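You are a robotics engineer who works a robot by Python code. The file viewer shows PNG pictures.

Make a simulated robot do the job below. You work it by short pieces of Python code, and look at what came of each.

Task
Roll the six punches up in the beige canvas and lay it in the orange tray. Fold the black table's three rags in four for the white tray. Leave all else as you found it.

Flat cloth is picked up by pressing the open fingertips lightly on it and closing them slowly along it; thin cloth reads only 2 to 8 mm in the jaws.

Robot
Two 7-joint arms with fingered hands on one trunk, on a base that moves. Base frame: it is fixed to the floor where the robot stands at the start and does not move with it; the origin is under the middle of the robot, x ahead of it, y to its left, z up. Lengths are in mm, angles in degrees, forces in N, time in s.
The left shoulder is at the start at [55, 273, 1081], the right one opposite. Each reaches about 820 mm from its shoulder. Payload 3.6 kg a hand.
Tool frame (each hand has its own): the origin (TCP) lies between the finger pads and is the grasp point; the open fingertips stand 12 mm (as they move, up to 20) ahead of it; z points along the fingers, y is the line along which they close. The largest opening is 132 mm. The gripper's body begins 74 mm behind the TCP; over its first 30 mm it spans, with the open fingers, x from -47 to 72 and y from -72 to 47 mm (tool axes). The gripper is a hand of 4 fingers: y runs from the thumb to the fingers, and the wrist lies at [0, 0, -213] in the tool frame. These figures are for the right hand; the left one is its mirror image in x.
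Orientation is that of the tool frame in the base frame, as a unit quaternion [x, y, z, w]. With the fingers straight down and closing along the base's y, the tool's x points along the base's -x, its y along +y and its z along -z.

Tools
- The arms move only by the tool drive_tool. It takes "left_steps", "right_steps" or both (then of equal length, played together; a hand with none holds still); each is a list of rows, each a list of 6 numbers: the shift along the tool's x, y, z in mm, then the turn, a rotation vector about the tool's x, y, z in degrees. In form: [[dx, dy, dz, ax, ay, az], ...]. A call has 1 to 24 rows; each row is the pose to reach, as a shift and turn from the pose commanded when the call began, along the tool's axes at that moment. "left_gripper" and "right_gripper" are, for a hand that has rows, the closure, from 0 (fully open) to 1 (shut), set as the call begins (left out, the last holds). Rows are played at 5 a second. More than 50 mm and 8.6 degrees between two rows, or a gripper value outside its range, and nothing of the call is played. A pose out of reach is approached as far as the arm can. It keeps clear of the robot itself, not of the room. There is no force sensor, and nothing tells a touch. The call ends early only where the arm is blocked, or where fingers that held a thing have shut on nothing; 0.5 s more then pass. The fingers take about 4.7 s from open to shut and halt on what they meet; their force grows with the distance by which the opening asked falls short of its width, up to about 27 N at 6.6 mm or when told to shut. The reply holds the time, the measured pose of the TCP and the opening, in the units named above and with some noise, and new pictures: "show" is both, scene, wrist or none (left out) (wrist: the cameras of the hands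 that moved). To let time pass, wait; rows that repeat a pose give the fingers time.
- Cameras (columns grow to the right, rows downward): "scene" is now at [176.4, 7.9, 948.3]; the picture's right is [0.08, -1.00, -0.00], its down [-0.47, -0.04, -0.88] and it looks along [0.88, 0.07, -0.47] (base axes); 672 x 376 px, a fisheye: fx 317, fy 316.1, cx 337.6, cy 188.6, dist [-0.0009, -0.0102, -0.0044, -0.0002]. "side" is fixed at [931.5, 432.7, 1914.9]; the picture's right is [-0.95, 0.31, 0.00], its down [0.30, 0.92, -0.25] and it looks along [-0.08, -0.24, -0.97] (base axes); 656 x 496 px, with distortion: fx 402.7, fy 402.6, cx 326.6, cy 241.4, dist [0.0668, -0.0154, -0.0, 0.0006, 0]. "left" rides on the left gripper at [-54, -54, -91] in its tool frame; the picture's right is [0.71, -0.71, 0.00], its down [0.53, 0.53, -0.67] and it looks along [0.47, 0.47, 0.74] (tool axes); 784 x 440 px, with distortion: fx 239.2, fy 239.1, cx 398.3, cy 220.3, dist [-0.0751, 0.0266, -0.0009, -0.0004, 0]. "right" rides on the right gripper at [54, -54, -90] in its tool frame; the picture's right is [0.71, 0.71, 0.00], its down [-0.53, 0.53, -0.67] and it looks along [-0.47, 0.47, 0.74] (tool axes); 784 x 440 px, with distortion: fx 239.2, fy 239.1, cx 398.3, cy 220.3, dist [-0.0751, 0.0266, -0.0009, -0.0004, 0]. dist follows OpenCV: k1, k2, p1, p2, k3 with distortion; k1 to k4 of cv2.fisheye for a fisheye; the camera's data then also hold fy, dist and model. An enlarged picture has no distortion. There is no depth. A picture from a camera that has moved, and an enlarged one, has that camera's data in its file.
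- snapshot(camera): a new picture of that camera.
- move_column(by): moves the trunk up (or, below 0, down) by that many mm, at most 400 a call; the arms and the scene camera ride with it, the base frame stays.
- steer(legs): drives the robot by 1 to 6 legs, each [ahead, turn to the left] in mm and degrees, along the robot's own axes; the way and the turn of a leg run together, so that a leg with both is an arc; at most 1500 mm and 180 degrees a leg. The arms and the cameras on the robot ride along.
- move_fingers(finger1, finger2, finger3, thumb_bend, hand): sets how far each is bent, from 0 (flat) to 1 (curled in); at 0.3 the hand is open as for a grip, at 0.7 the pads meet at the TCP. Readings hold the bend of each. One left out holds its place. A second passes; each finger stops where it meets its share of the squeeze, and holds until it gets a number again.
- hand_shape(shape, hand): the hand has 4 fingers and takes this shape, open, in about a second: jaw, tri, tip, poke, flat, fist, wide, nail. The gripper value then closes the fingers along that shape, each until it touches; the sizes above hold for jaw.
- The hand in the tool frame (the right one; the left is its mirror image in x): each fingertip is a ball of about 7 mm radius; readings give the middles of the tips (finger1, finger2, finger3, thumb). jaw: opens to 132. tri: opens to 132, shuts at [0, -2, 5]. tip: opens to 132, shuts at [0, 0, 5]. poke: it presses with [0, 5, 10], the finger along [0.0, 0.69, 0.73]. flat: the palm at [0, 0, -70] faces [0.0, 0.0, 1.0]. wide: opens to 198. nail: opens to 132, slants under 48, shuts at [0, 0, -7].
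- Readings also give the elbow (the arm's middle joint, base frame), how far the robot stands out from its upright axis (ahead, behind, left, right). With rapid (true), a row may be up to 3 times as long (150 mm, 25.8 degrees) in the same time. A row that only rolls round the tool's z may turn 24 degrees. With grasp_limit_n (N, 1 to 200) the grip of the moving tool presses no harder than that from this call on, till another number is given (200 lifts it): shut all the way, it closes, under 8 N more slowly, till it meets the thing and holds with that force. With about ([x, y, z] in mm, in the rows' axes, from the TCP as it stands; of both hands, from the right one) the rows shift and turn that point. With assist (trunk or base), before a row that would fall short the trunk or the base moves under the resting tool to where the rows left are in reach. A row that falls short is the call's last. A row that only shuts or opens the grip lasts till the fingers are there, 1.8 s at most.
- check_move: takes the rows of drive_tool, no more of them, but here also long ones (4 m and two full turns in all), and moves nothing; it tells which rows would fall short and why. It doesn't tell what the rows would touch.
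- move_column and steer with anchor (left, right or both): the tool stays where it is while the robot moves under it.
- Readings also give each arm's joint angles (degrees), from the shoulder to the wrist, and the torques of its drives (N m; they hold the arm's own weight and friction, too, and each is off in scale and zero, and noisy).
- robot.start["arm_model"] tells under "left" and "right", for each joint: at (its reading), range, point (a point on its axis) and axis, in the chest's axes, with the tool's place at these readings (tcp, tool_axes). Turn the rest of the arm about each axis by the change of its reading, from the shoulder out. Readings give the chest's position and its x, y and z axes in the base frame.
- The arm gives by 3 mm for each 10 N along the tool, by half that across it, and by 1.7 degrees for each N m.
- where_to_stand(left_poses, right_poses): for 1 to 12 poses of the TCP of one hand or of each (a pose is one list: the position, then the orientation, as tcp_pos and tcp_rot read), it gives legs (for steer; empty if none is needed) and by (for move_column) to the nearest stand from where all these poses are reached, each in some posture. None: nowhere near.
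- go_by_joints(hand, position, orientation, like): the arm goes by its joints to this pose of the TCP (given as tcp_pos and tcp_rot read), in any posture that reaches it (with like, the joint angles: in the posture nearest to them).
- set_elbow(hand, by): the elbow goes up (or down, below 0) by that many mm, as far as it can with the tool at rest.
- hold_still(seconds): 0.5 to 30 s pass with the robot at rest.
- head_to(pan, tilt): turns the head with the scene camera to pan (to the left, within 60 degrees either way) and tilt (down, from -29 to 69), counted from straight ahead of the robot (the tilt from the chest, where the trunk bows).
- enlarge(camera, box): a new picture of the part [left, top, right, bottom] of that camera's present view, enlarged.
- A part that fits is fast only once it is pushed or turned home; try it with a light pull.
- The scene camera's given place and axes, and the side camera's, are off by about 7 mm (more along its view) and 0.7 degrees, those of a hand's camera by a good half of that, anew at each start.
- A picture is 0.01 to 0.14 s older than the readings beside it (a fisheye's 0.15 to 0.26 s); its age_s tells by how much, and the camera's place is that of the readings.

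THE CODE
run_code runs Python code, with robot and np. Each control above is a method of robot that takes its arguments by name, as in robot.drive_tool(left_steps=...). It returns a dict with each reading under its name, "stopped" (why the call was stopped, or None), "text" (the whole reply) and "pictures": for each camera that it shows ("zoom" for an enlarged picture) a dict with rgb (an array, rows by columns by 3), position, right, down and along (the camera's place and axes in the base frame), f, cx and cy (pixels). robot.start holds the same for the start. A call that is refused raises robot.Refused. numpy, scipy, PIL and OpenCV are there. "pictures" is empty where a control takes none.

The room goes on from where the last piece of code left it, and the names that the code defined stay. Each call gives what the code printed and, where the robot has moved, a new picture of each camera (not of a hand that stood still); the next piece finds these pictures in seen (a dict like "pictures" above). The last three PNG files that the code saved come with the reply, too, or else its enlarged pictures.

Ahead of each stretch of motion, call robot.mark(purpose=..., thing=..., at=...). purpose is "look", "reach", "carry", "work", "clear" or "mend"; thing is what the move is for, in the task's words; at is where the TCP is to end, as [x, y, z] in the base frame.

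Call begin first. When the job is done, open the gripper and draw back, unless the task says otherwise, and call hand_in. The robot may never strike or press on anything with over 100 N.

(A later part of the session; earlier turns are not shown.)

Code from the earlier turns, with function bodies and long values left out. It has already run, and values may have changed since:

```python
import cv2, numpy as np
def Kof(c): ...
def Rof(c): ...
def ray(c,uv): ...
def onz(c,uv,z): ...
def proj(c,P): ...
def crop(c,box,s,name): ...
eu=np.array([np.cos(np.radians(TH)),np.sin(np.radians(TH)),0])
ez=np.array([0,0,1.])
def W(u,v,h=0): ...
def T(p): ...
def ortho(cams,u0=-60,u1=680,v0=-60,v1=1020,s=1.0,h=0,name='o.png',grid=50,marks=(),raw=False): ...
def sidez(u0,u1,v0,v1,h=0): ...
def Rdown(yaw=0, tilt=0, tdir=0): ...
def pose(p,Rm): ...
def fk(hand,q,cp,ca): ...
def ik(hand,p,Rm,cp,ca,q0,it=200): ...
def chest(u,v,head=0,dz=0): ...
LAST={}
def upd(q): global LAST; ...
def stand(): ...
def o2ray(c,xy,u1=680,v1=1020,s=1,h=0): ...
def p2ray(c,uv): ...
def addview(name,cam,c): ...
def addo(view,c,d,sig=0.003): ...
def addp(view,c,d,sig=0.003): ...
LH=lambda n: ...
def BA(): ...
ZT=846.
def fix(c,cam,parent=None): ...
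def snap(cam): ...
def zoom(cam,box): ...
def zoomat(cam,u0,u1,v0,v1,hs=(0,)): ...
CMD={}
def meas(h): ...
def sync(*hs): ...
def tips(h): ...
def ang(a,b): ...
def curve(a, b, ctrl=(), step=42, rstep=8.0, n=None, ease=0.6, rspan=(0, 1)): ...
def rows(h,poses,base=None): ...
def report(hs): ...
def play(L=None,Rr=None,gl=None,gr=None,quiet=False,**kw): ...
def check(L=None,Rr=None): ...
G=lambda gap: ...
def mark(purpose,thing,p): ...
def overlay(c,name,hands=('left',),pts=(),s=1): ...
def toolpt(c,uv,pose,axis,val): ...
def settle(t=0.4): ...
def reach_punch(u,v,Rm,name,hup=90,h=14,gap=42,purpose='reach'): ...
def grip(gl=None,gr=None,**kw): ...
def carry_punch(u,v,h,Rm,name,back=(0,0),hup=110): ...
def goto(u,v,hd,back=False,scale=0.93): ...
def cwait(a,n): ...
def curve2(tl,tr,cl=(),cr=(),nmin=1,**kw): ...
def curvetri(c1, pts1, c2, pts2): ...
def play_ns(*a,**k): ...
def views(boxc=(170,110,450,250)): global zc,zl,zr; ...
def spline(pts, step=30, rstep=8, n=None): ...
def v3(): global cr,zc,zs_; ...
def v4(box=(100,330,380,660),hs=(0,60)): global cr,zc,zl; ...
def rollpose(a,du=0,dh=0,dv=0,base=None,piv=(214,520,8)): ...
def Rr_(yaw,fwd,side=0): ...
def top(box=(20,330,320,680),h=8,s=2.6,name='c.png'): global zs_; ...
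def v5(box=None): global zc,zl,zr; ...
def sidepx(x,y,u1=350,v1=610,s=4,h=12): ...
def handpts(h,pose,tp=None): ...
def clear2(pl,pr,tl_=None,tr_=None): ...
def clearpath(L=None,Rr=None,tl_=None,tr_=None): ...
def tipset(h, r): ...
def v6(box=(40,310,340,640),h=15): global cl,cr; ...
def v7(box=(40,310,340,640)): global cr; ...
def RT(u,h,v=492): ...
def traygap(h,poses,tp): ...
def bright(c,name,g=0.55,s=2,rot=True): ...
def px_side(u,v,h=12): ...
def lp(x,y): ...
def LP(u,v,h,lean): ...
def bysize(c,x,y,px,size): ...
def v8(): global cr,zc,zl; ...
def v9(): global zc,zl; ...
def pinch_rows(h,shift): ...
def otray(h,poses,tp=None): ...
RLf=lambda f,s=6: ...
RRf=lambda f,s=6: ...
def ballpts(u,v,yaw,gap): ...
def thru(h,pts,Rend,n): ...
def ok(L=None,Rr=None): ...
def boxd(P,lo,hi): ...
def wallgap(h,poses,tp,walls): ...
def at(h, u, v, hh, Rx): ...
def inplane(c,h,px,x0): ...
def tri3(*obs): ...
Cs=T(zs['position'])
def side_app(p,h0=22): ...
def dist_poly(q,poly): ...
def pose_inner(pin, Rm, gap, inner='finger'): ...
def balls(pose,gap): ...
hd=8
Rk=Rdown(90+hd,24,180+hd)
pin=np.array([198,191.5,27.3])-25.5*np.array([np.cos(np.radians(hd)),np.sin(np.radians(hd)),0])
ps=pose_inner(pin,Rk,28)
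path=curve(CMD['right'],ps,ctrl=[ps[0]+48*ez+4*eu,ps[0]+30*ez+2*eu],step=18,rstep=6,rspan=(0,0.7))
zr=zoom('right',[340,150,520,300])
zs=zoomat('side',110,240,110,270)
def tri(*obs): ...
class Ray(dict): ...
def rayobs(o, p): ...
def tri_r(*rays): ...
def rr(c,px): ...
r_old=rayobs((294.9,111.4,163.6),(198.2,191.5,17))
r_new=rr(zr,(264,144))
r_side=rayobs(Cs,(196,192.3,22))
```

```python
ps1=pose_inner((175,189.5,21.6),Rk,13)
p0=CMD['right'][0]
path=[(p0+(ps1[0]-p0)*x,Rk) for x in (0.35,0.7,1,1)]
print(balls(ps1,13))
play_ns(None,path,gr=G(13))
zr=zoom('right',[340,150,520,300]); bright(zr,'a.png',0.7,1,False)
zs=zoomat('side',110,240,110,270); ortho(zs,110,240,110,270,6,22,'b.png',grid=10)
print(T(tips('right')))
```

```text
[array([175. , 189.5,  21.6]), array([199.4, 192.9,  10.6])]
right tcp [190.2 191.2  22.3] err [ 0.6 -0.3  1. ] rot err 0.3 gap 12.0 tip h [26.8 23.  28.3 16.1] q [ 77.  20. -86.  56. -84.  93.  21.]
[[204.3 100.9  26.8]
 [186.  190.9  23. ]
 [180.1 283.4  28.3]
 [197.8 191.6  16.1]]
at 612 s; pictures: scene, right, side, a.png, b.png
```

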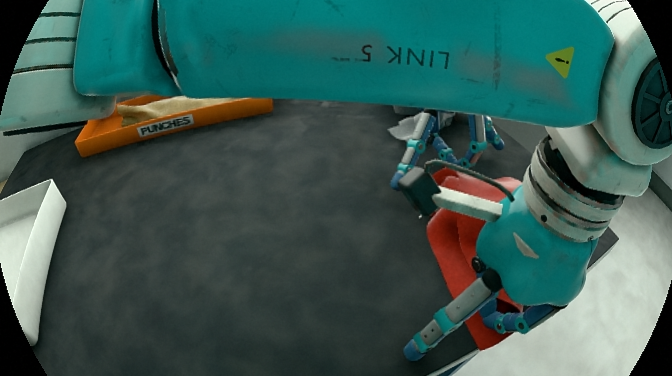

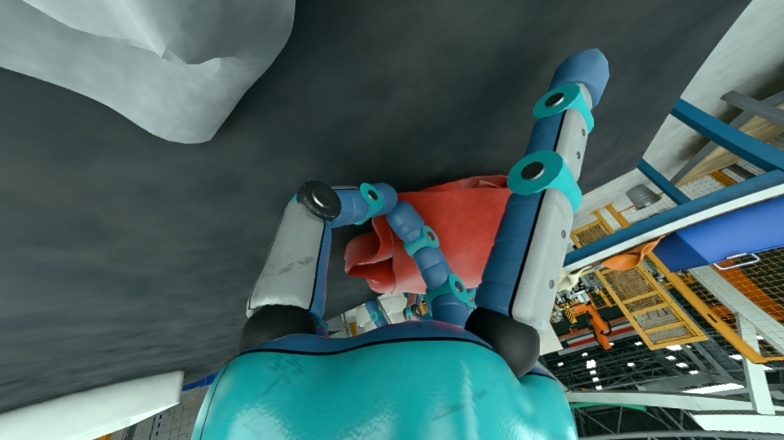

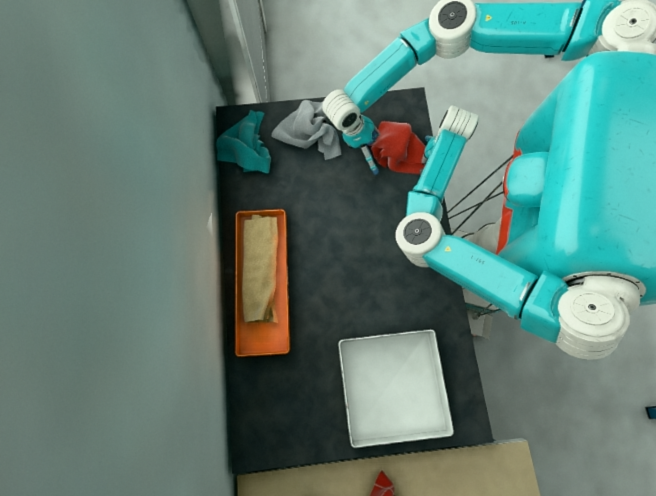

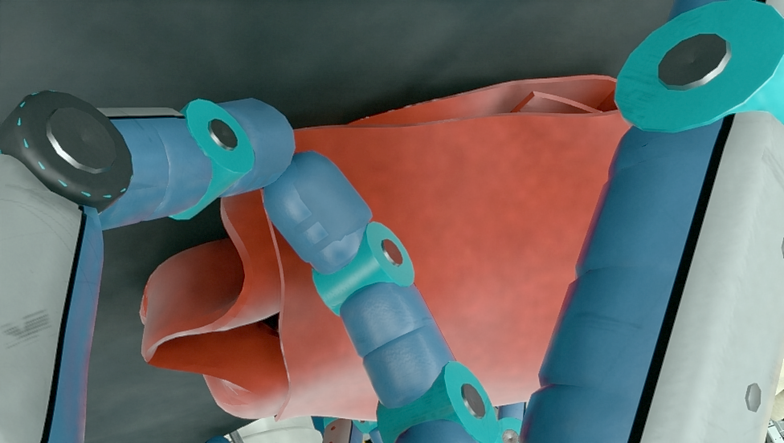

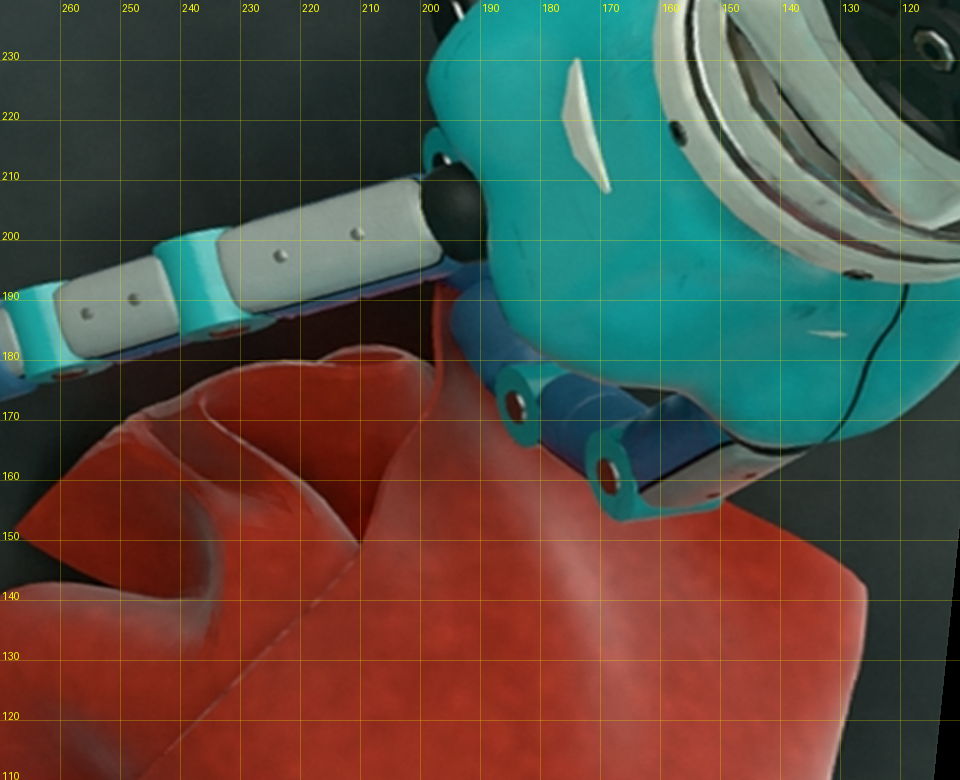

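```python
print(LAST['right_finger_gap'],G(13),G(28),G(49),{k:v for k,v in LAST.items() if 'right' in k and ('bend' in k or 'grip' in k or 'finger' in k)})
def epi(c,pxs,poly,h0=22,hs=np.arange(0,60,0.5)):
    poly=np.array(poly,float)
    for px in pxs:
        r=[(dist_poly(side_app(T(onz(c,px,ZT+h)),h0),poly),h) for h in hs]
        d,h=min(r); print(px,round(d,1),T(onz(c,px,ZT+h)))
ledge=[(192,197.5),(178,198),(170,200.5),(160,206),(149,210),(140,219),(130,229),(120,239),(110,247)]
epi(zr,[(268,215),(277,245),(282,280),(282,320),(287,355),(289,380),(281,410)],ledge)
print('pleat edge')
epi(zr,[(275,316),(240,325),(200,331),(165,342),(150,358)],[(149,210),(158,217),(165,228),(172,236),(176,236)])
print('underfold rim')
epi(zr,[(222,200),(224,222),(238,250),(245,280),(240,300)],[(178,198),(182,204),(182,212),(179,218),(179,228),(175,236)])
```

```text
12.0 0.9015151515151515 0.7878787878787878 0.6287878787878788 {'right_finger_gap': 12.0, 'right_bend': [0.1, 0.72, 0.1, 0.67], 'right_fingertips': [[91.4, 0.3, -5.0], [-0.2, 4.1, 1.0], [-92.7, 0.0, -6.3], [0.7, -9.5, 2.6]]}
(268, 215) 0.0 [189.8 198.8  24.5]
(277, 245) 0.1 [185.7 201.1  28.5]
(282, 280) 0.3 [183.2 203.7  34. ]
(282, 320) 0.2 [180.9 207.4  40. ]
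(287, 355) 0.2 [175.5 211.6  44.5]
(289, 380) 0.0 [170.9 215.5  47.5]
(281, 410) 0.0 [173.8 217.3  53. ]
pleat edge
(275, 316) 0.4 [159.4 221.   29. ]
(240, 325) 0.3 [164.3 227.4  29. ]
(200, 331) 0.2 [169.7 234.5  28. ]
(165, 342) 0.5 [176.5 239.   29.5]
(150, 358) 1.6 [179.5 241.3  32.5]
underfold rim
(222, 200) 0.2 [175.9 215.9   6. ]
(224, 222) 0.1 [177.1 216.2  12. ]
(238, 250) 0.2 [182.4 211.5  23. ]
(245, 280) 0.4 [183.1 211.4  30. ]
(240, 300) 0.4 [183.7 213.3  33.5]
at 612 s; pictures: none, as the robot has not moved
```

```python
zs2=zoomat('side',0,220,90,310); ortho(zs2,0,220,90,310,4.5,22,'b.png',grid=20)
zl=snap('left')
ledge2=[(170,200.5),(160,206),(149,210),(140,219),(130,229),(120,239),(110,247),(100,255),(90,260),(70,262),(50,261)]
epi(zl,[(460,190),(500,160),(550,146),(600,140),(660,137),(720,134),(780,131)],ledge2)
zsc=zoomat('scene',60,230,110,300,hs=(0,50)); bright(zsc,'a.png',0.6,1,False); print(T(zsc['position']))
```

```text
(460, 190) 3.7 [ 44.  257.1  14.5]
(500, 160) 0.0 [ 66.8 259.7  17. ]
(550, 146) 0.1 [ 81.9 269.8  41. ]
(600, 140) 0.0 [ 88.2 277.9  59.5]
(660, 137) 7.0 [131.  202.4   0. ]
(720, 134) 7.4 [142.1 199.3  12. ]
(780, 131) 9.1 [144.2 205.3  26.5]
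[-34.3 428.7 247.2]
at 612 s; pictures: b.png, a.png
```

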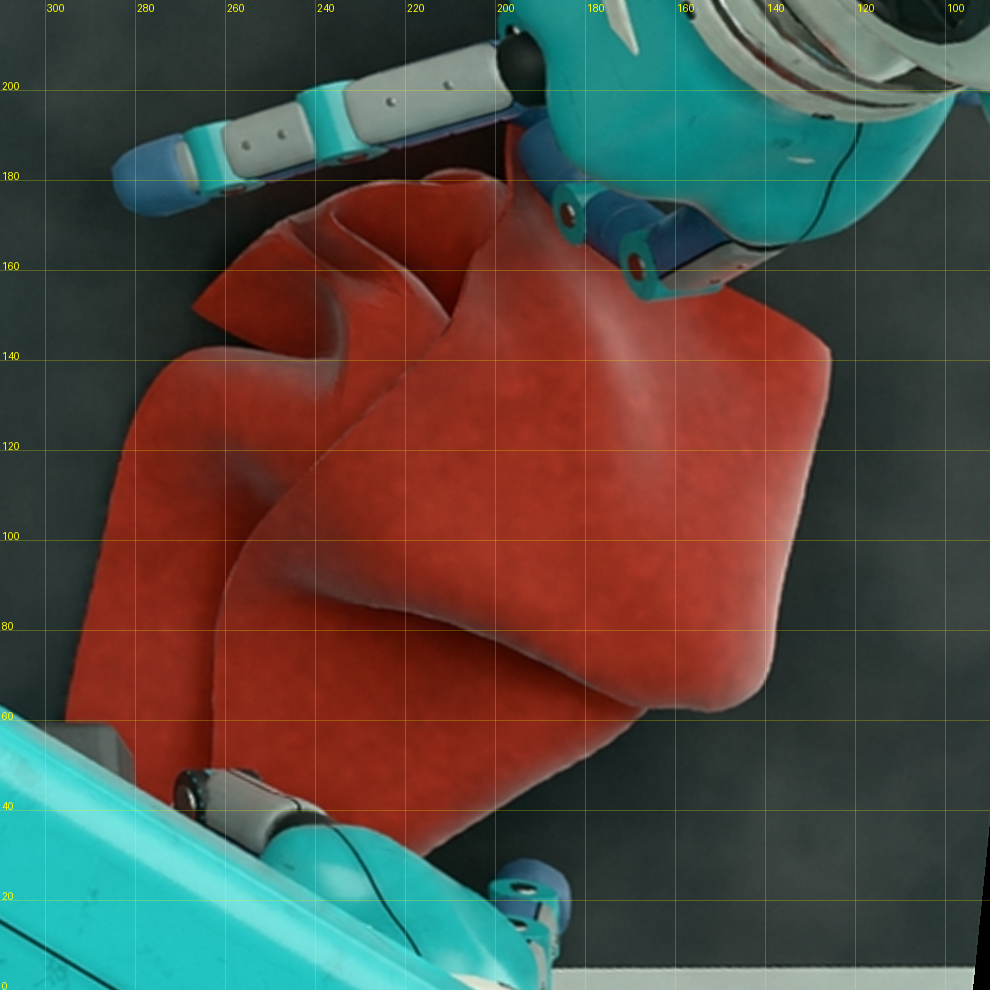

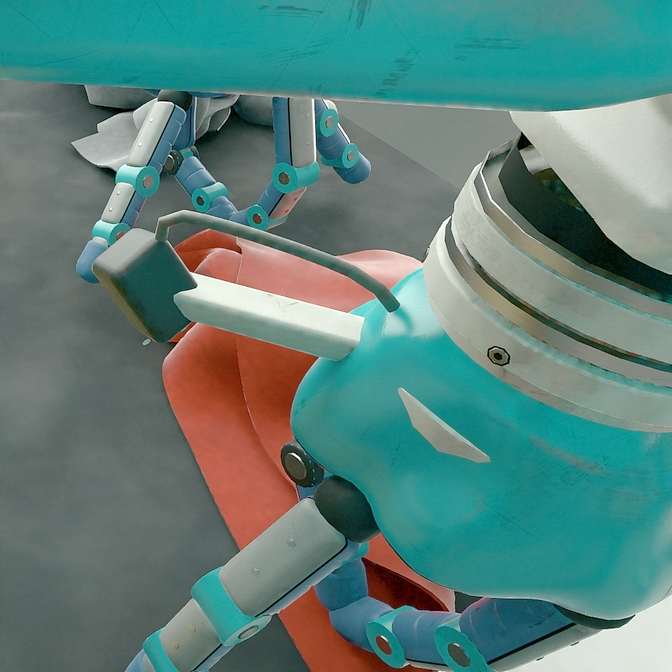

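```python
print(tri_r(rr(zsc,(237,238)),rr(zr,(288,385))))
print(tri_r(rr(zsc,(237,238)),rr(zr,(283,405))))
print('pleat tip',tri_r(rr(zsc,(178,246)),rr(zr,(148,358))))
print('pleat under flap',tri_r(rr(zsc,(240,253)),rayobs(Cs,(149,210,22))))
epi(zsc,[(236,238),(241,255),(238,280),(238,340),(245,400)],[(192,197.5),(178,198)]+ledge2)
for px in [(237,238),(280,248),(330,252),(385,251)]:
    print(px,[T(onz(zsc,px,ZT+h)).tolist() for h in (25,35,45)])
for px in [(290,410),(350,415),(430,415),(520,400)]:
    print(px,[T(onz(zr,px,ZT+h)).tolist() for h in (25,35,45)])
```

```text
(array([156.6, 221.7,  44.9]), [2.5, 2.5])
(array([154. , 225.3,  47.8]), [3.0, 3.0])
pleat tip (array([175.8, 239.3,  32. ]), [4.3, 4.3])
pleat under flap (array([152.5, 217.9,  38.3]), [0.1, 0.1])
(236, 238) 0.7 [154.  221.7  47. ]
(241, 255) 0.3 [152.2 217.1  37. ]
(238, 280) 0.1 [140.9 226.4  34. ]
(238, 340) 0.0 [119.6 238.4  20.5]
(245, 400) 0.0 [ 85.3 264.9  31.5]
(237, 238) [[174.5640942956214, 198.45557351994069, 25.0], [165.16558837626914, 208.81627781472233, 35.0], [155.76708245691688, 219.176982109504, 45.0]]
(280, 248) [[160.47360060229448, 183.60511046438873, 25.0], [151.70926863076036, 194.6341928151733, 35.0], [142.94493665922627, 205.6632751659578, 45.0]]
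(330, 252) [[149.2402638899576, 162.7742051369171, 25.0], [140.98151317377776, 174.74082862399308, 35.0], [132.7227624575979, 186.70745211106905, 45.0]]
(385, 251) [[140.2301677378522, 136.98021782360263, 25.0], [132.37693640029485, 150.10775696916988, 35.0], [124.52370506273748, 163.23529611473714, 45.0]]
(290, 410) [[72.62510031893234, 276.15556590908454, 25.0], [107.8289021771602, 255.01698592925425, 35.0], [143.03270403538795, 233.87840594942395, 45.0]]
(350, 415) [[28.195473432060403, 276.15404477774484, 25.0], [70.71774878087297, 255.01571535953676, 35.0], [113.24002412968542, 233.8773859413286, 45.0]]
(430, 415) [[-39.605941238649834, 268.96355677902585, 25.0], [14.084621819514373, 249.00964864657342, 35.0], [67.77518487767853, 229.0557405141209, 45.0]]
(520, 400) [[-102.25433298873396, 240.98584636751045, 25.0], [-38.244291096813654, 225.64044265701236, 35.0], [25.765750795106598, 210.2950389465142, 45.0]]
at 612 s; pictures: none, as the robot has not moved
```

```python
sync('right')
st=stand(); print(st)
def unturn(u,v,h,hd=-21.3,c=(-198.6,482)):
    a=np.radians(hd);d=np.array([u-c[0],v-c[1]]);return (c[0]+d[0]*np.cos(a)-d[1]*np.sin(a),c[1]+d[0]*np.sin(a)+d[1]*np.cos(a),h)
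R55=Rdown(55)
Rr=curve(CMD['right'],(W(148,204,32.5),R55),ctrl=[W(193,190,75),W(150,203,95),W(148,204,70)],n=14,rspan=(0,0.75))
for p in Rr: print(T(p[0]),np.round(balls(p,56),0).tolist())
RLpre=Rdown(90-21.3,60,-90-21.3)
L=curve(CMD['left'],(W(*unturn(210,660,190)),RLpre),ctrl=[W(15,272,90),W(60,380,190)],n=14,rspan=(0.15,1))
print(ok(L,Rr)[:300]); print(clearpath(L,Rr))
Rtop=curve((W(148,204,32.5),R55),(W(*unturn(210,420,385)),Rdown(62,25,70)),ctrl=[W(148,204,200)])
print(ok(None,[Rr[4],Rr[-1]]+Rtop)[:300])
```

```text
(np.float64(-198.5813885390108), np.float64(482.1127794675417), -21.200000000000003)
[190.3 191.1  28.5] [[156.0, 188.0, 36.0], [220.0, 194.0, 10.0]]
[189.9 191.2  34.7] [[155.0, 190.0, 42.0], [221.0, 192.0, 17.0]]
[188.9 191.5  41.2] [[154.0, 193.0, 47.0], [220.0, 190.0, 25.0]]
[187.3 191.9  47.9] [[152.0, 195.0, 53.0], [219.0, 189.0, 32.0]]
[184.8 192.6  54.6] [[150.0, 198.0, 58.0], [217.0, 187.0, 40.0]]
[181.4 193.6  61.1] [[147.0, 201.0, 63.0], [213.0, 186.0, 48.0]]
[177.  195.   67.1] [[143.0, 205.0, 68.0], [209.0, 185.0, 55.0]]
[171.5 196.6  72.1] [[138.0, 209.0, 72.0], [203.0, 185.0, 61.0]]
[165.  198.6  75. ] [[132.0, 213.0, 73.0], [196.0, 185.0, 66.0]]
[158.3 200.7  74.3] [[127.0, 217.0, 71.0], [189.0, 185.0, 66.0]]
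[153.5 202.2  69.8] [[123.0, 220.0, 66.0], [183.0, 185.0, 63.0]]
[150.8 203.   63.9] [[122.0, 222.0, 59.0], [180.0, 184.0, 58.0]]
[148.5 203.8  50.7] [[120.0, 224.0, 45.0], [177.0, 184.0, 45.0]]
[148.  204.   32.5] [[119.0, 224.0, 27.0], [177.0, 184.0, 27.0]]
every row is in reach
left fingertips at the last pose, as now bent (base frame): [[782.0, 274.0, 966.0], [756.0, 244.0, 1030.0], [740.0, 210.0, 1104.0], [763.0, 243.0, 1032.0]]
right fingertips at the last pose, as now bent (base frame): [[539.0, -85.0, 883.0], [602.0, -19.0, 877.0], [673.0, 41.0, 
[110, 112, 110, 107, 108, 106, 103, 106, 113, 125, 139, 159, 182, 207]
every row is in reach
right fingertips at the last pose, as now bent (base frame): [[577.0, -18.0, 1197.0], [628.0, 50.0, 1230.0], [685.0, 108.0, 1275.0], [639.0, 42.0, 1227.0]]
at 612 s; pictures: scene, side
```

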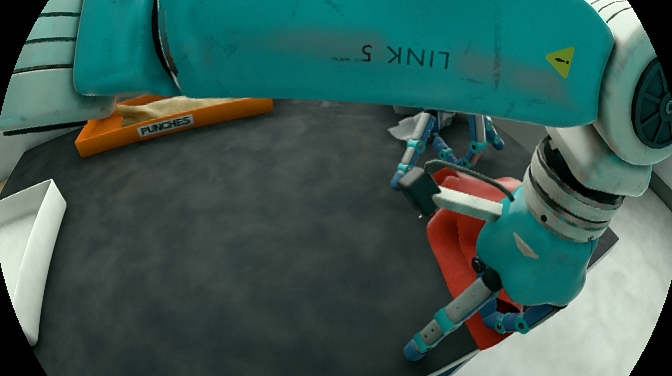

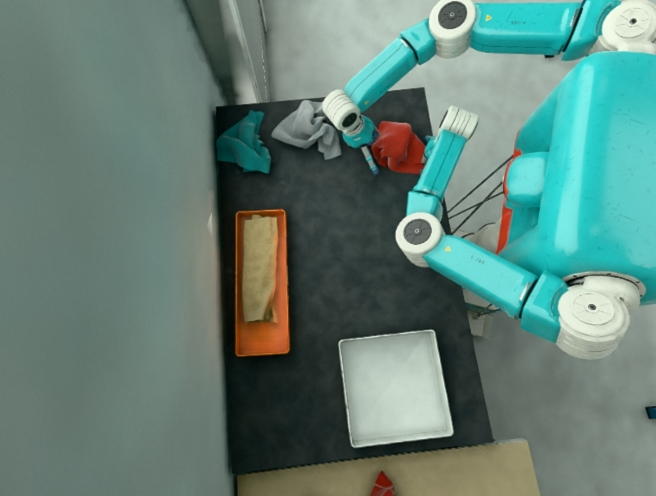

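```python
mark('reach','red rag',Rr[-1][0])
play(L,Rr,gl=G(56),gr=G(56))
zr=zoom('right',[270,110,520,330]); bright(zr,'a.png',0.7,1,False)
zs2=zoomat('side',0,220,90,310); ortho(zs2,0,220,90,310,4.5,22,'b.png',grid=20)
zsc=zoomat('scene',60,230,110,300,hs=(0,50)); bright(zsc,'c.png',0.6,1,False)
print(T(tips('right')))
```

```text
left tcp [246.3 499.1 187.5] err [-0.5 -0.3 -2.5] rot err 0.2 gap 55.6 tip h [109.9 185.1 275.1 185.1] q [ 30.  57. -25. 111. -68.  65.  36.]
right tcp [147.5 204.   31.9] err [-0.5  0.  -0.6] rot err 0.2 gap 55.6 tip h [37.5 26.6 40.7 27.8] q [  73.   41.  -86.  101. -102.   74.   90.]
[[ 94.9 128.4  37.5]
 [120.  223.3  26.6]
 [202.6 282.1  40.7]
 [176.4 184.6  27.8]]
at 616 s; pictures: scene, right, left, side, a.png, b.png, c.png
```

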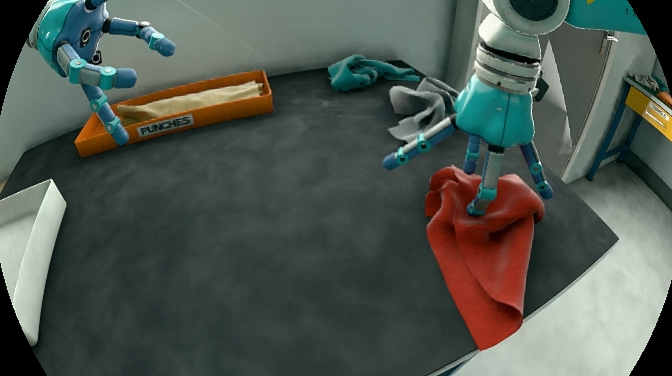

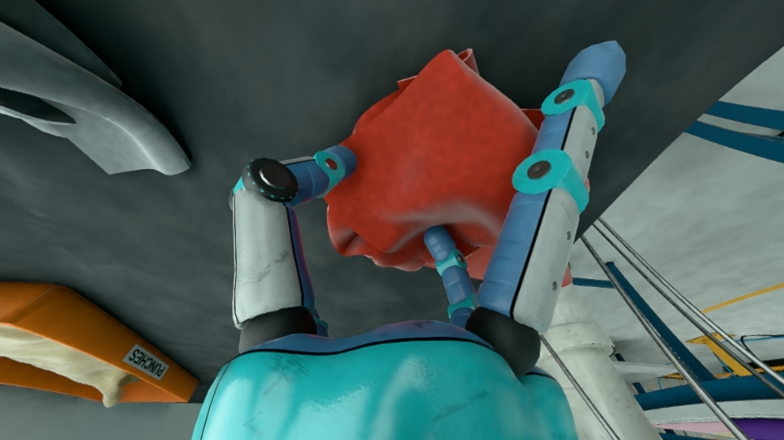

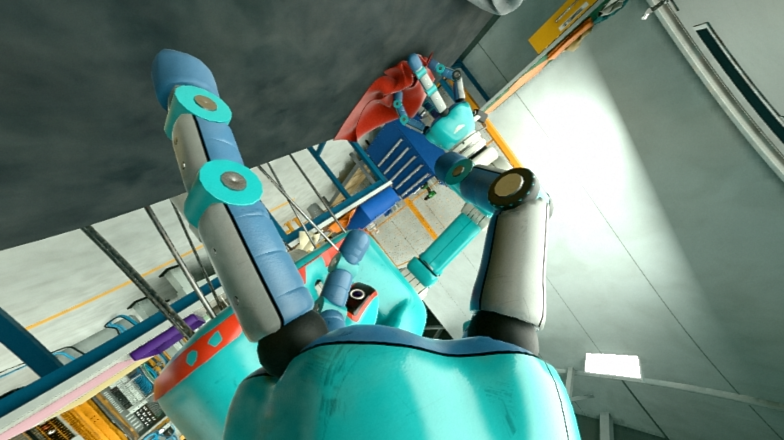

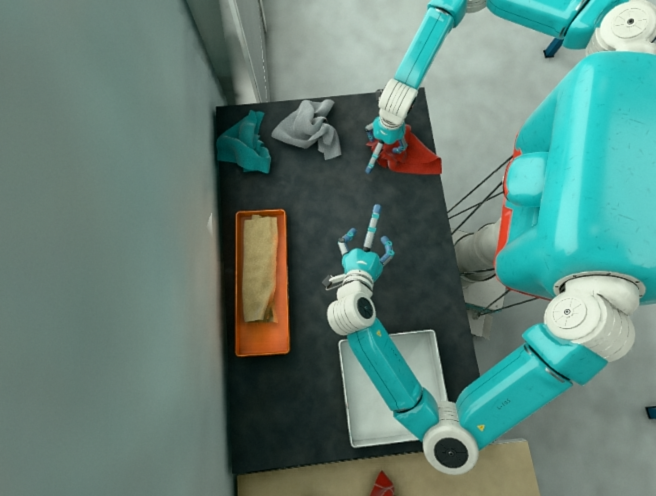

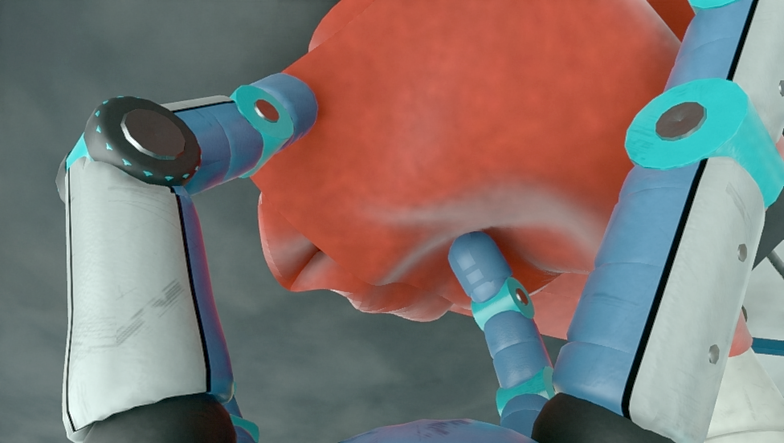

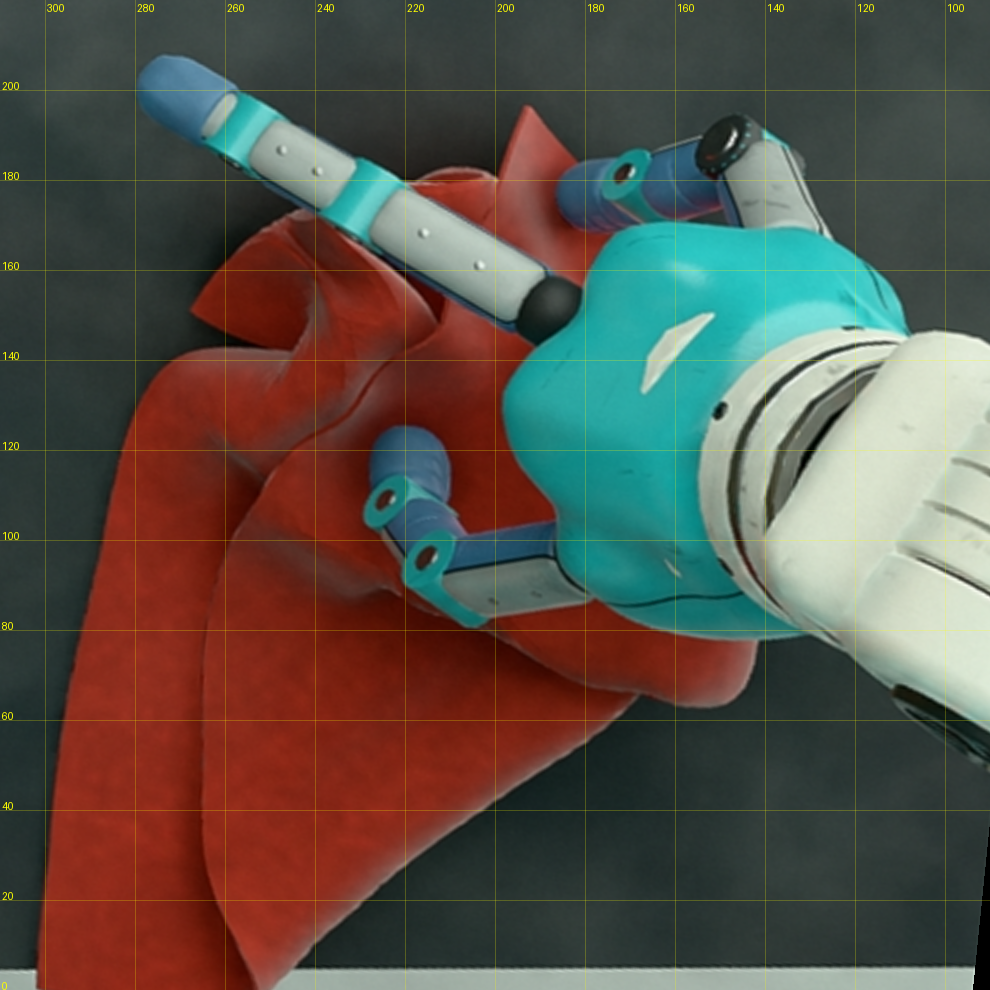

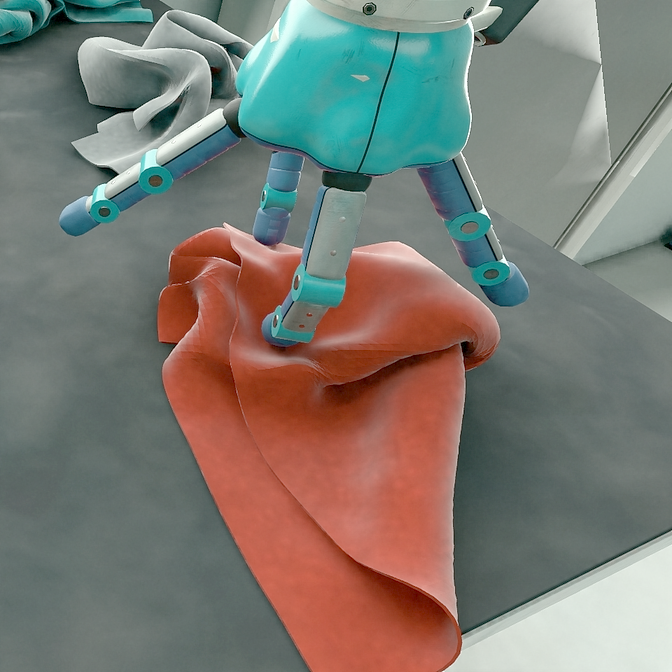

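```python
p,Rm=CMD['right']
path=[(p-ez*z,Rm) for z in (5,7,7.5,7.5,7.5,7.5,7.5,7.5,7.5,7.5,7.5,7.5)]
play_ns(None,path,gr=1)
zr=zoom('right',[270,110,520,330]); bright(zr,'a.png',0.7,1,False)
zsc=zoomat('scene',60,230,110,300,hs=(0,50)); bright(zsc,'c.png',0.6,1,False)
print(T(tips('right')),LAST['right_fingertips'])
```

```text
right tcp [147.  204.7  26.1] err [-1.   0.7  1.1] rot err 0.2 gap 4.8 tip h [25.8 20.1 26.  22.3] q [  73.   40.  -86.  101. -102.   74.   90.]
[[ 98.6 135.3  25.8]
 [135.8 211.9  20.1]
 [195.7 273.8  26. ]
 [150.1 202.2  22.3]] [[84.7, 0.0, 0.4], [0.5, 13.3, 6.0], [-84.5, -0.3, 0.0], [0.3, -4.0, 3.8]]
at 619 s; pictures: scene, right, side, a.png, c.png
```

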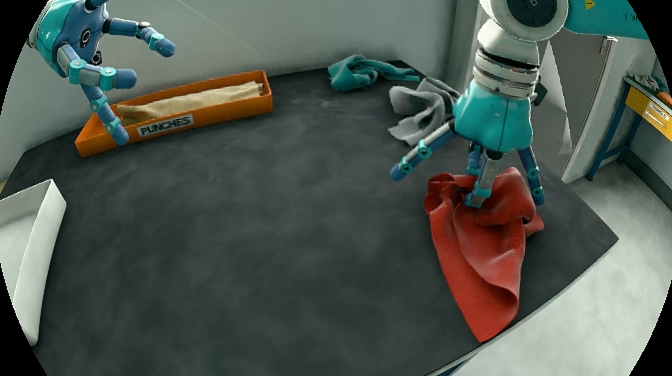

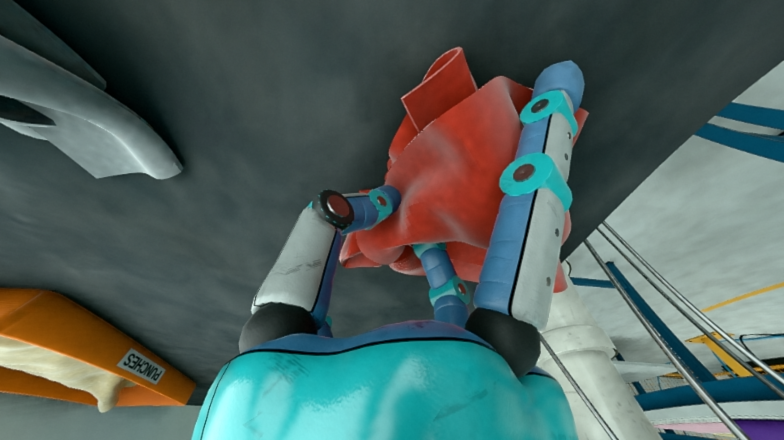

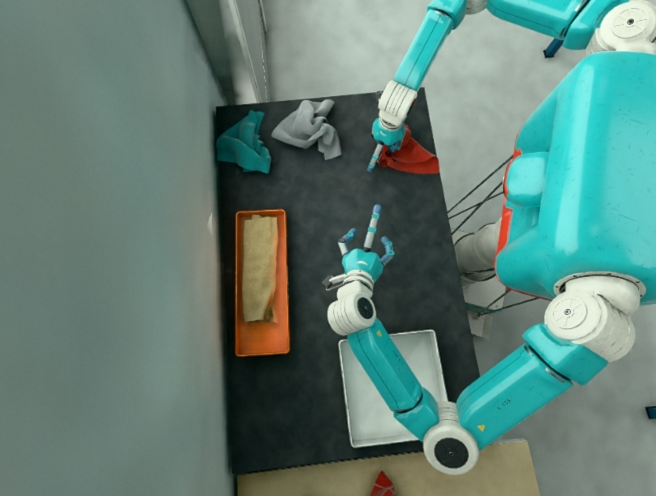

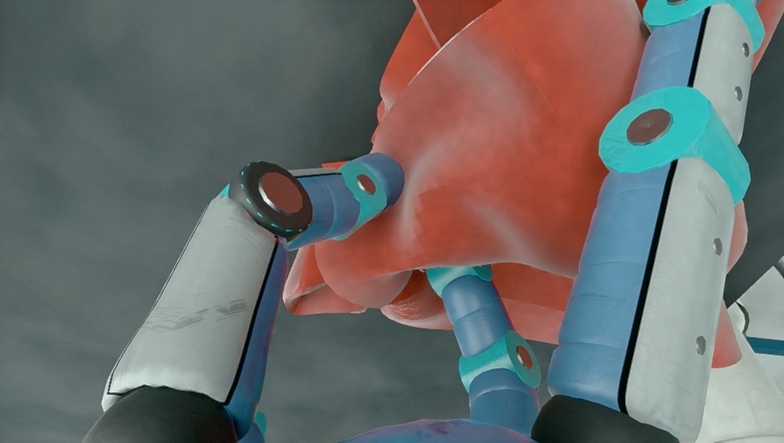

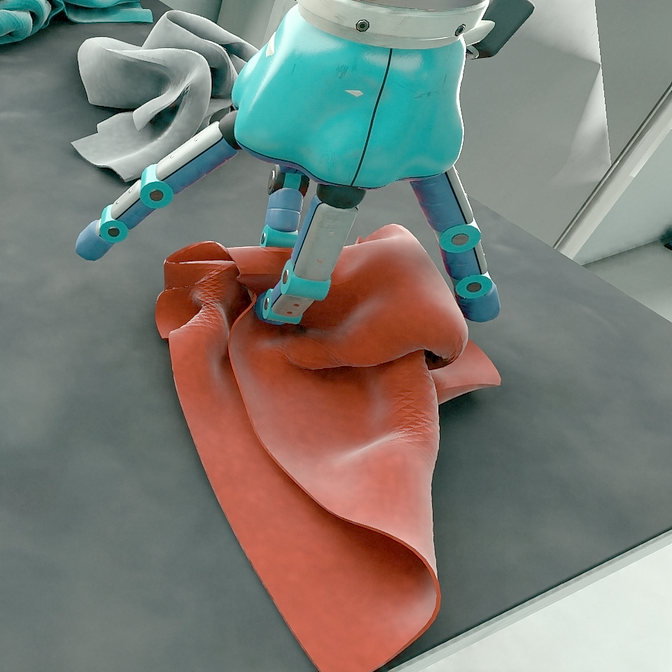

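```python
Rr=curve(CMD['right'],(W(*unturn(210,420,385)),Rdown(62,25,70)),ctrl=[W(148,204,220)],step=34)
print(len(Rr),clearpath([CMD['left']]*len(Rr),Rr))
mark('carry','red rag',Rr[-1][0])
play_ns(None,Rr)
zsc=zoom('scene',[300,0,640,376]); bright(zsc,'c.png',0.6,1,False)
```

```text
13 [215, 220, 218, 208, 193, 174, 159, 150, 145, 146, 152, 162, 174]
right tcp [159.  276.4 384.9] err [-0.6  0.6 -0.1] rot err 0.2 gap 4.8 tip h [350.1 380.  412.6 382.1] q [ 97.  52. -57. 102. -64.  84.  83.]
at 623 s; pictures: scene, right, side, c.png
```

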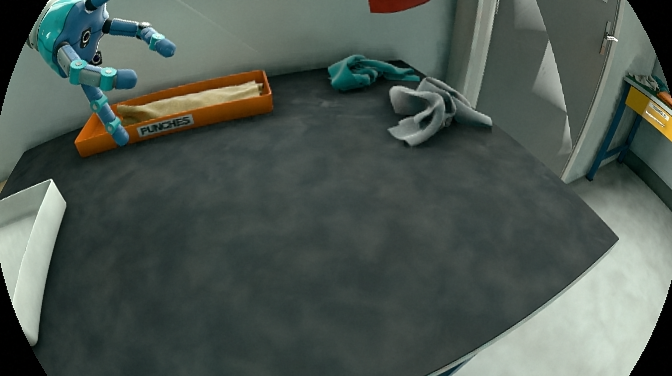

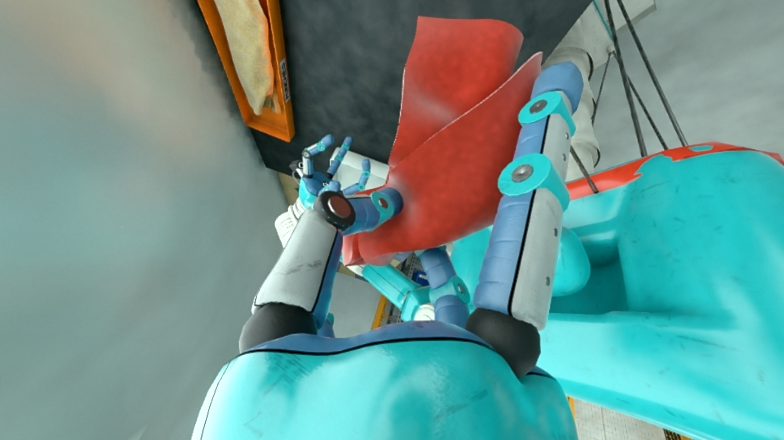

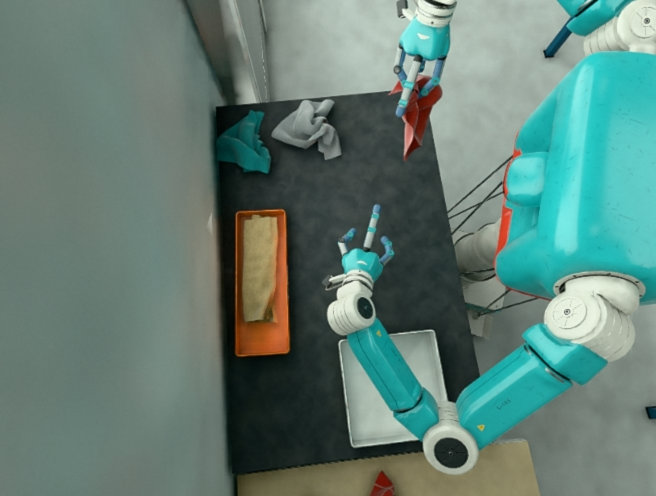

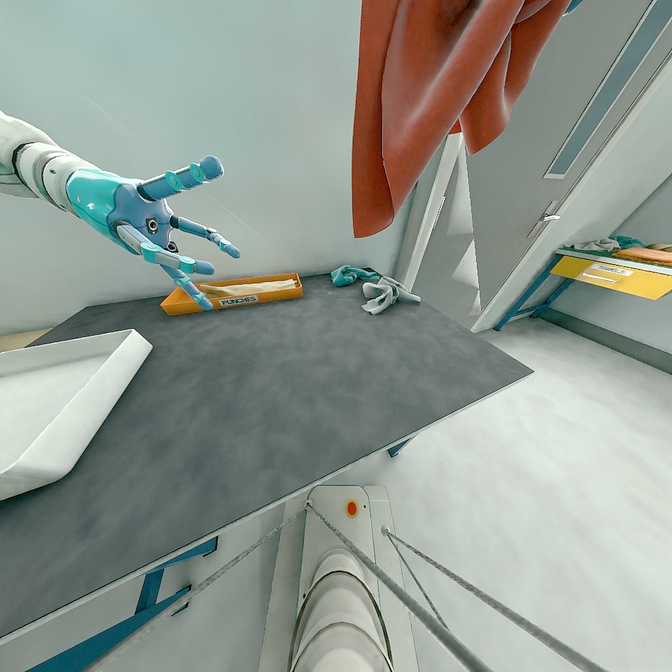

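```python
mark('carry','red rag',W(210,420,385))
upd(robot.steer(legs=[[0,21.0]])); sync('left','right'); print(stand())
upd(robot.head_to(pan=0,tilt=15)); report(['left','right'])
zsc=zoomat('scene',120,300,300,560,hs=(150,400)); bright(zsc,'a.png',0.7,1,False)
zl=snap('left'); bright(zl,'b.png',0.7,2,False)
zs=zoomat('side',100,320,320,540,hs=(150,400)); bright(zs,'c.png',0.7,1,False)
```

```text
(np.float64(-193.50991865289234), np.float64(463.866404671594), 0.40000000000000036)
left tcp [210.3 641.9 186.8] err [-0.1  0.3 -0.1] rot err 0.1 gap 55.6 tip h [109.2 184.4 274.4 184.4] q [ 30.  57. -25. 110. -68.  65.  36.]
right tcp [210.  402.9 384.4] err [0.2 0.2 0. ] rot err 0.0 gap 4.8 tip h [349.6 379.5 412.1 381.6] q [ 97.  51. -57. 101. -64.  84.  83.]
at 627 s; pictures: scene, right, left, side, a.png, b.png, c.png
```

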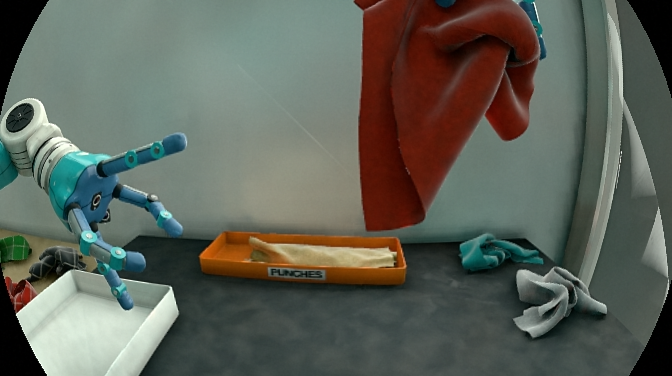

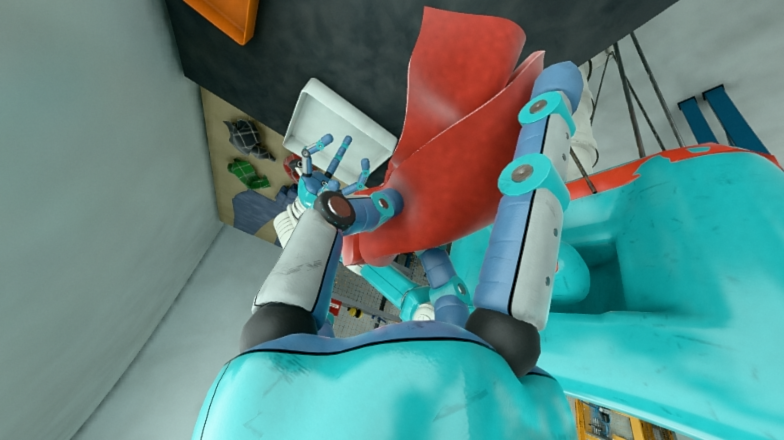

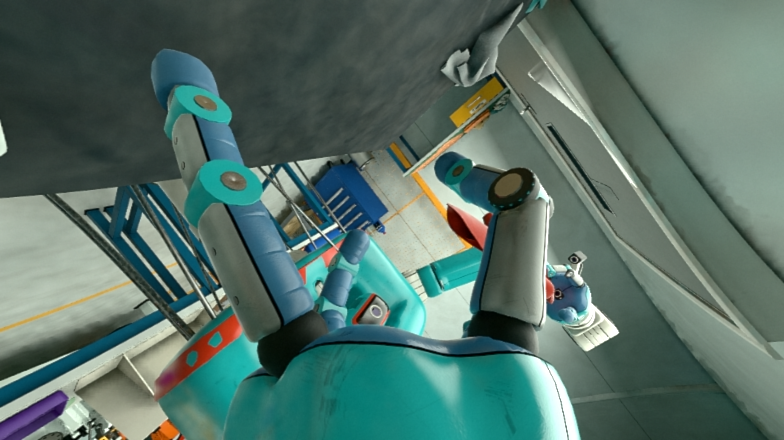

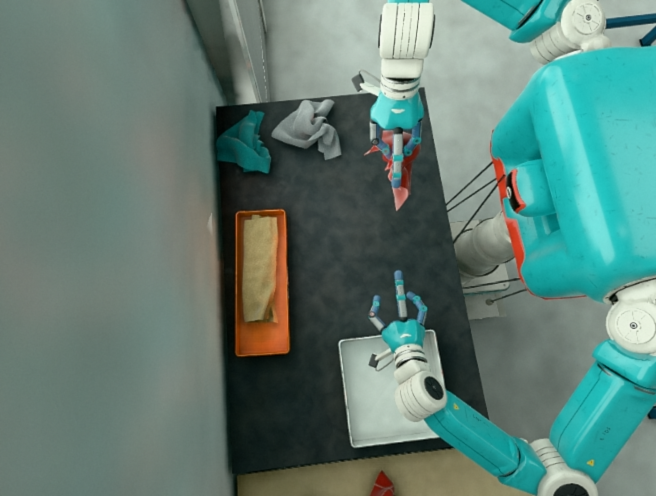

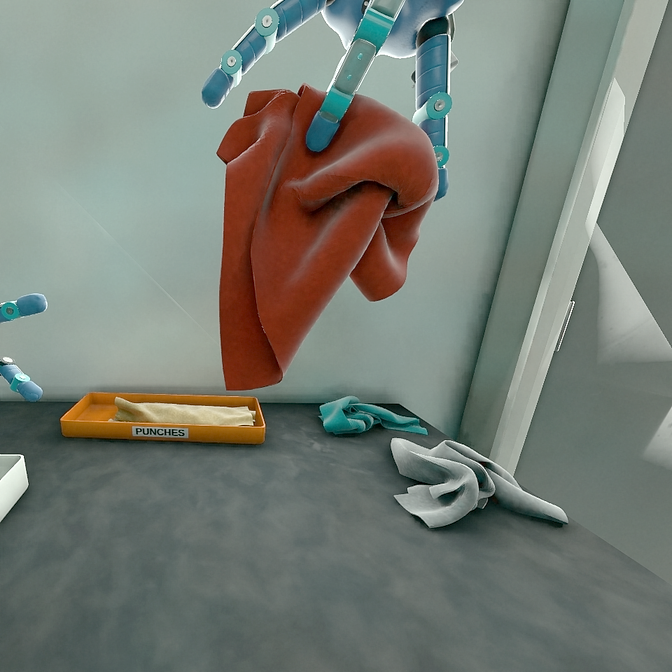

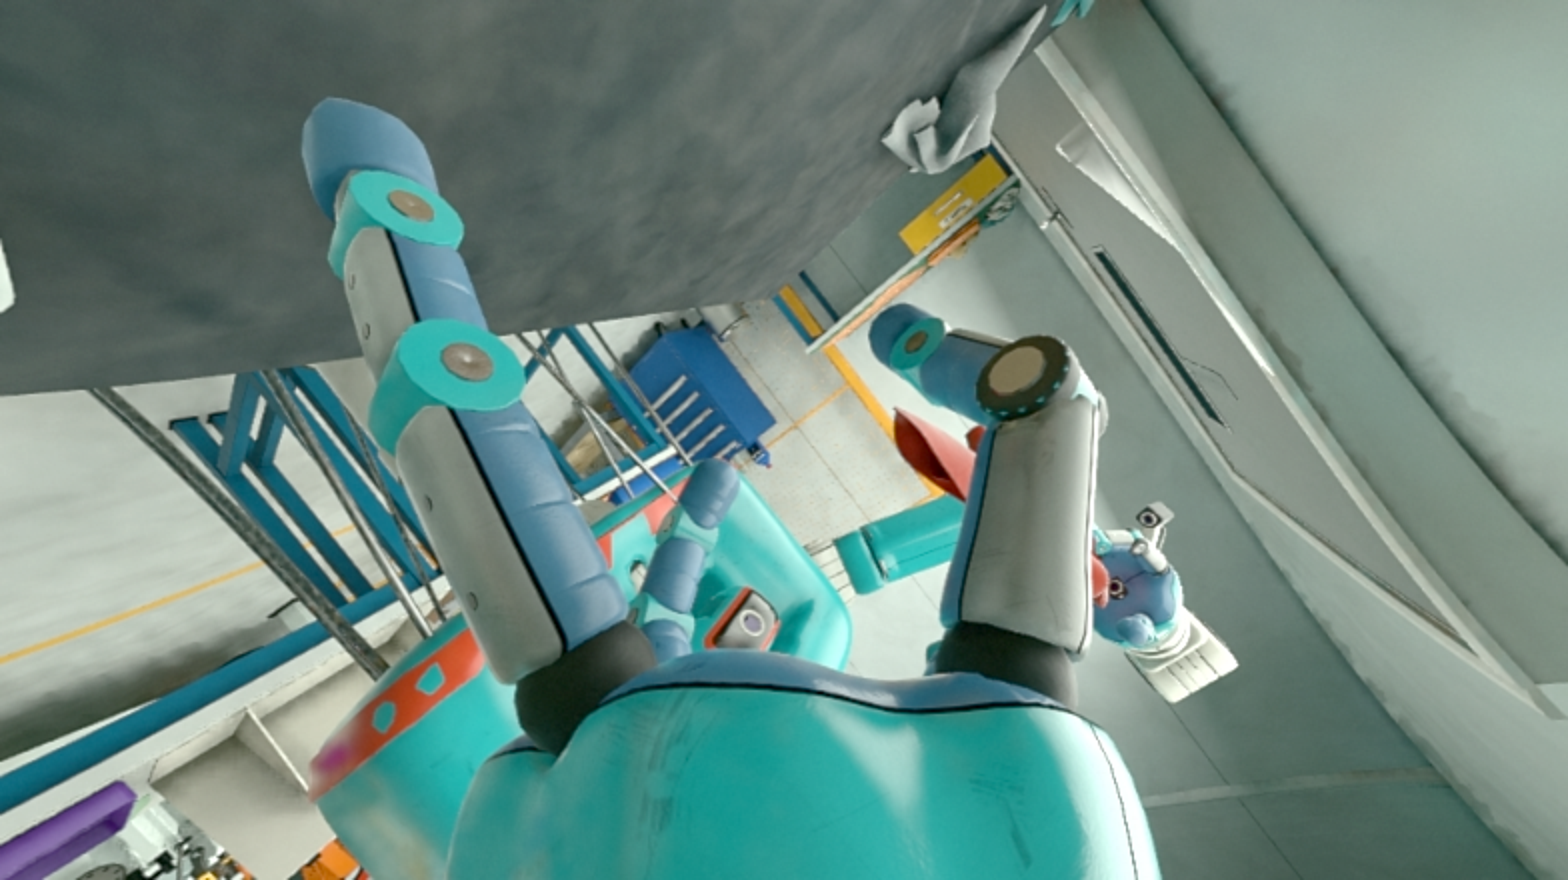

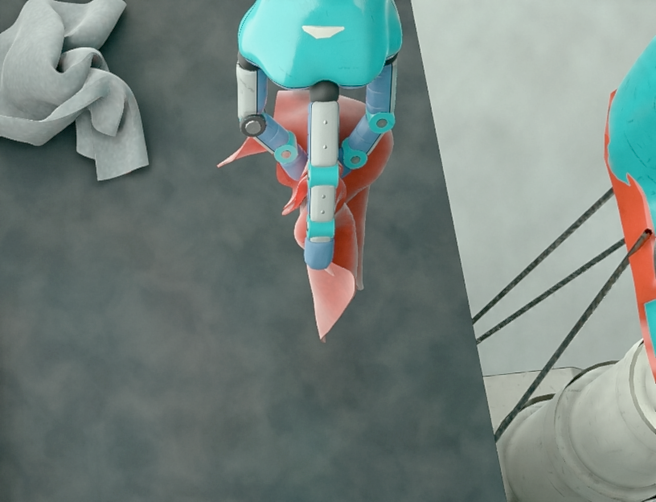

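```python
zl=zoom('left',[425,180,505,260]); bright(zl,'b.png',0.7,1,False)
zsc=zoom('scene',[340,150,450,250]); bright(zsc,'a.png',0.7,1,False)
print(zl['rgb'].shape,zsc['rgb'].shape)
```

```text
(443, 784, 3) (672, 672, 3)
at 627 s; pictures: b.png, a.png
```

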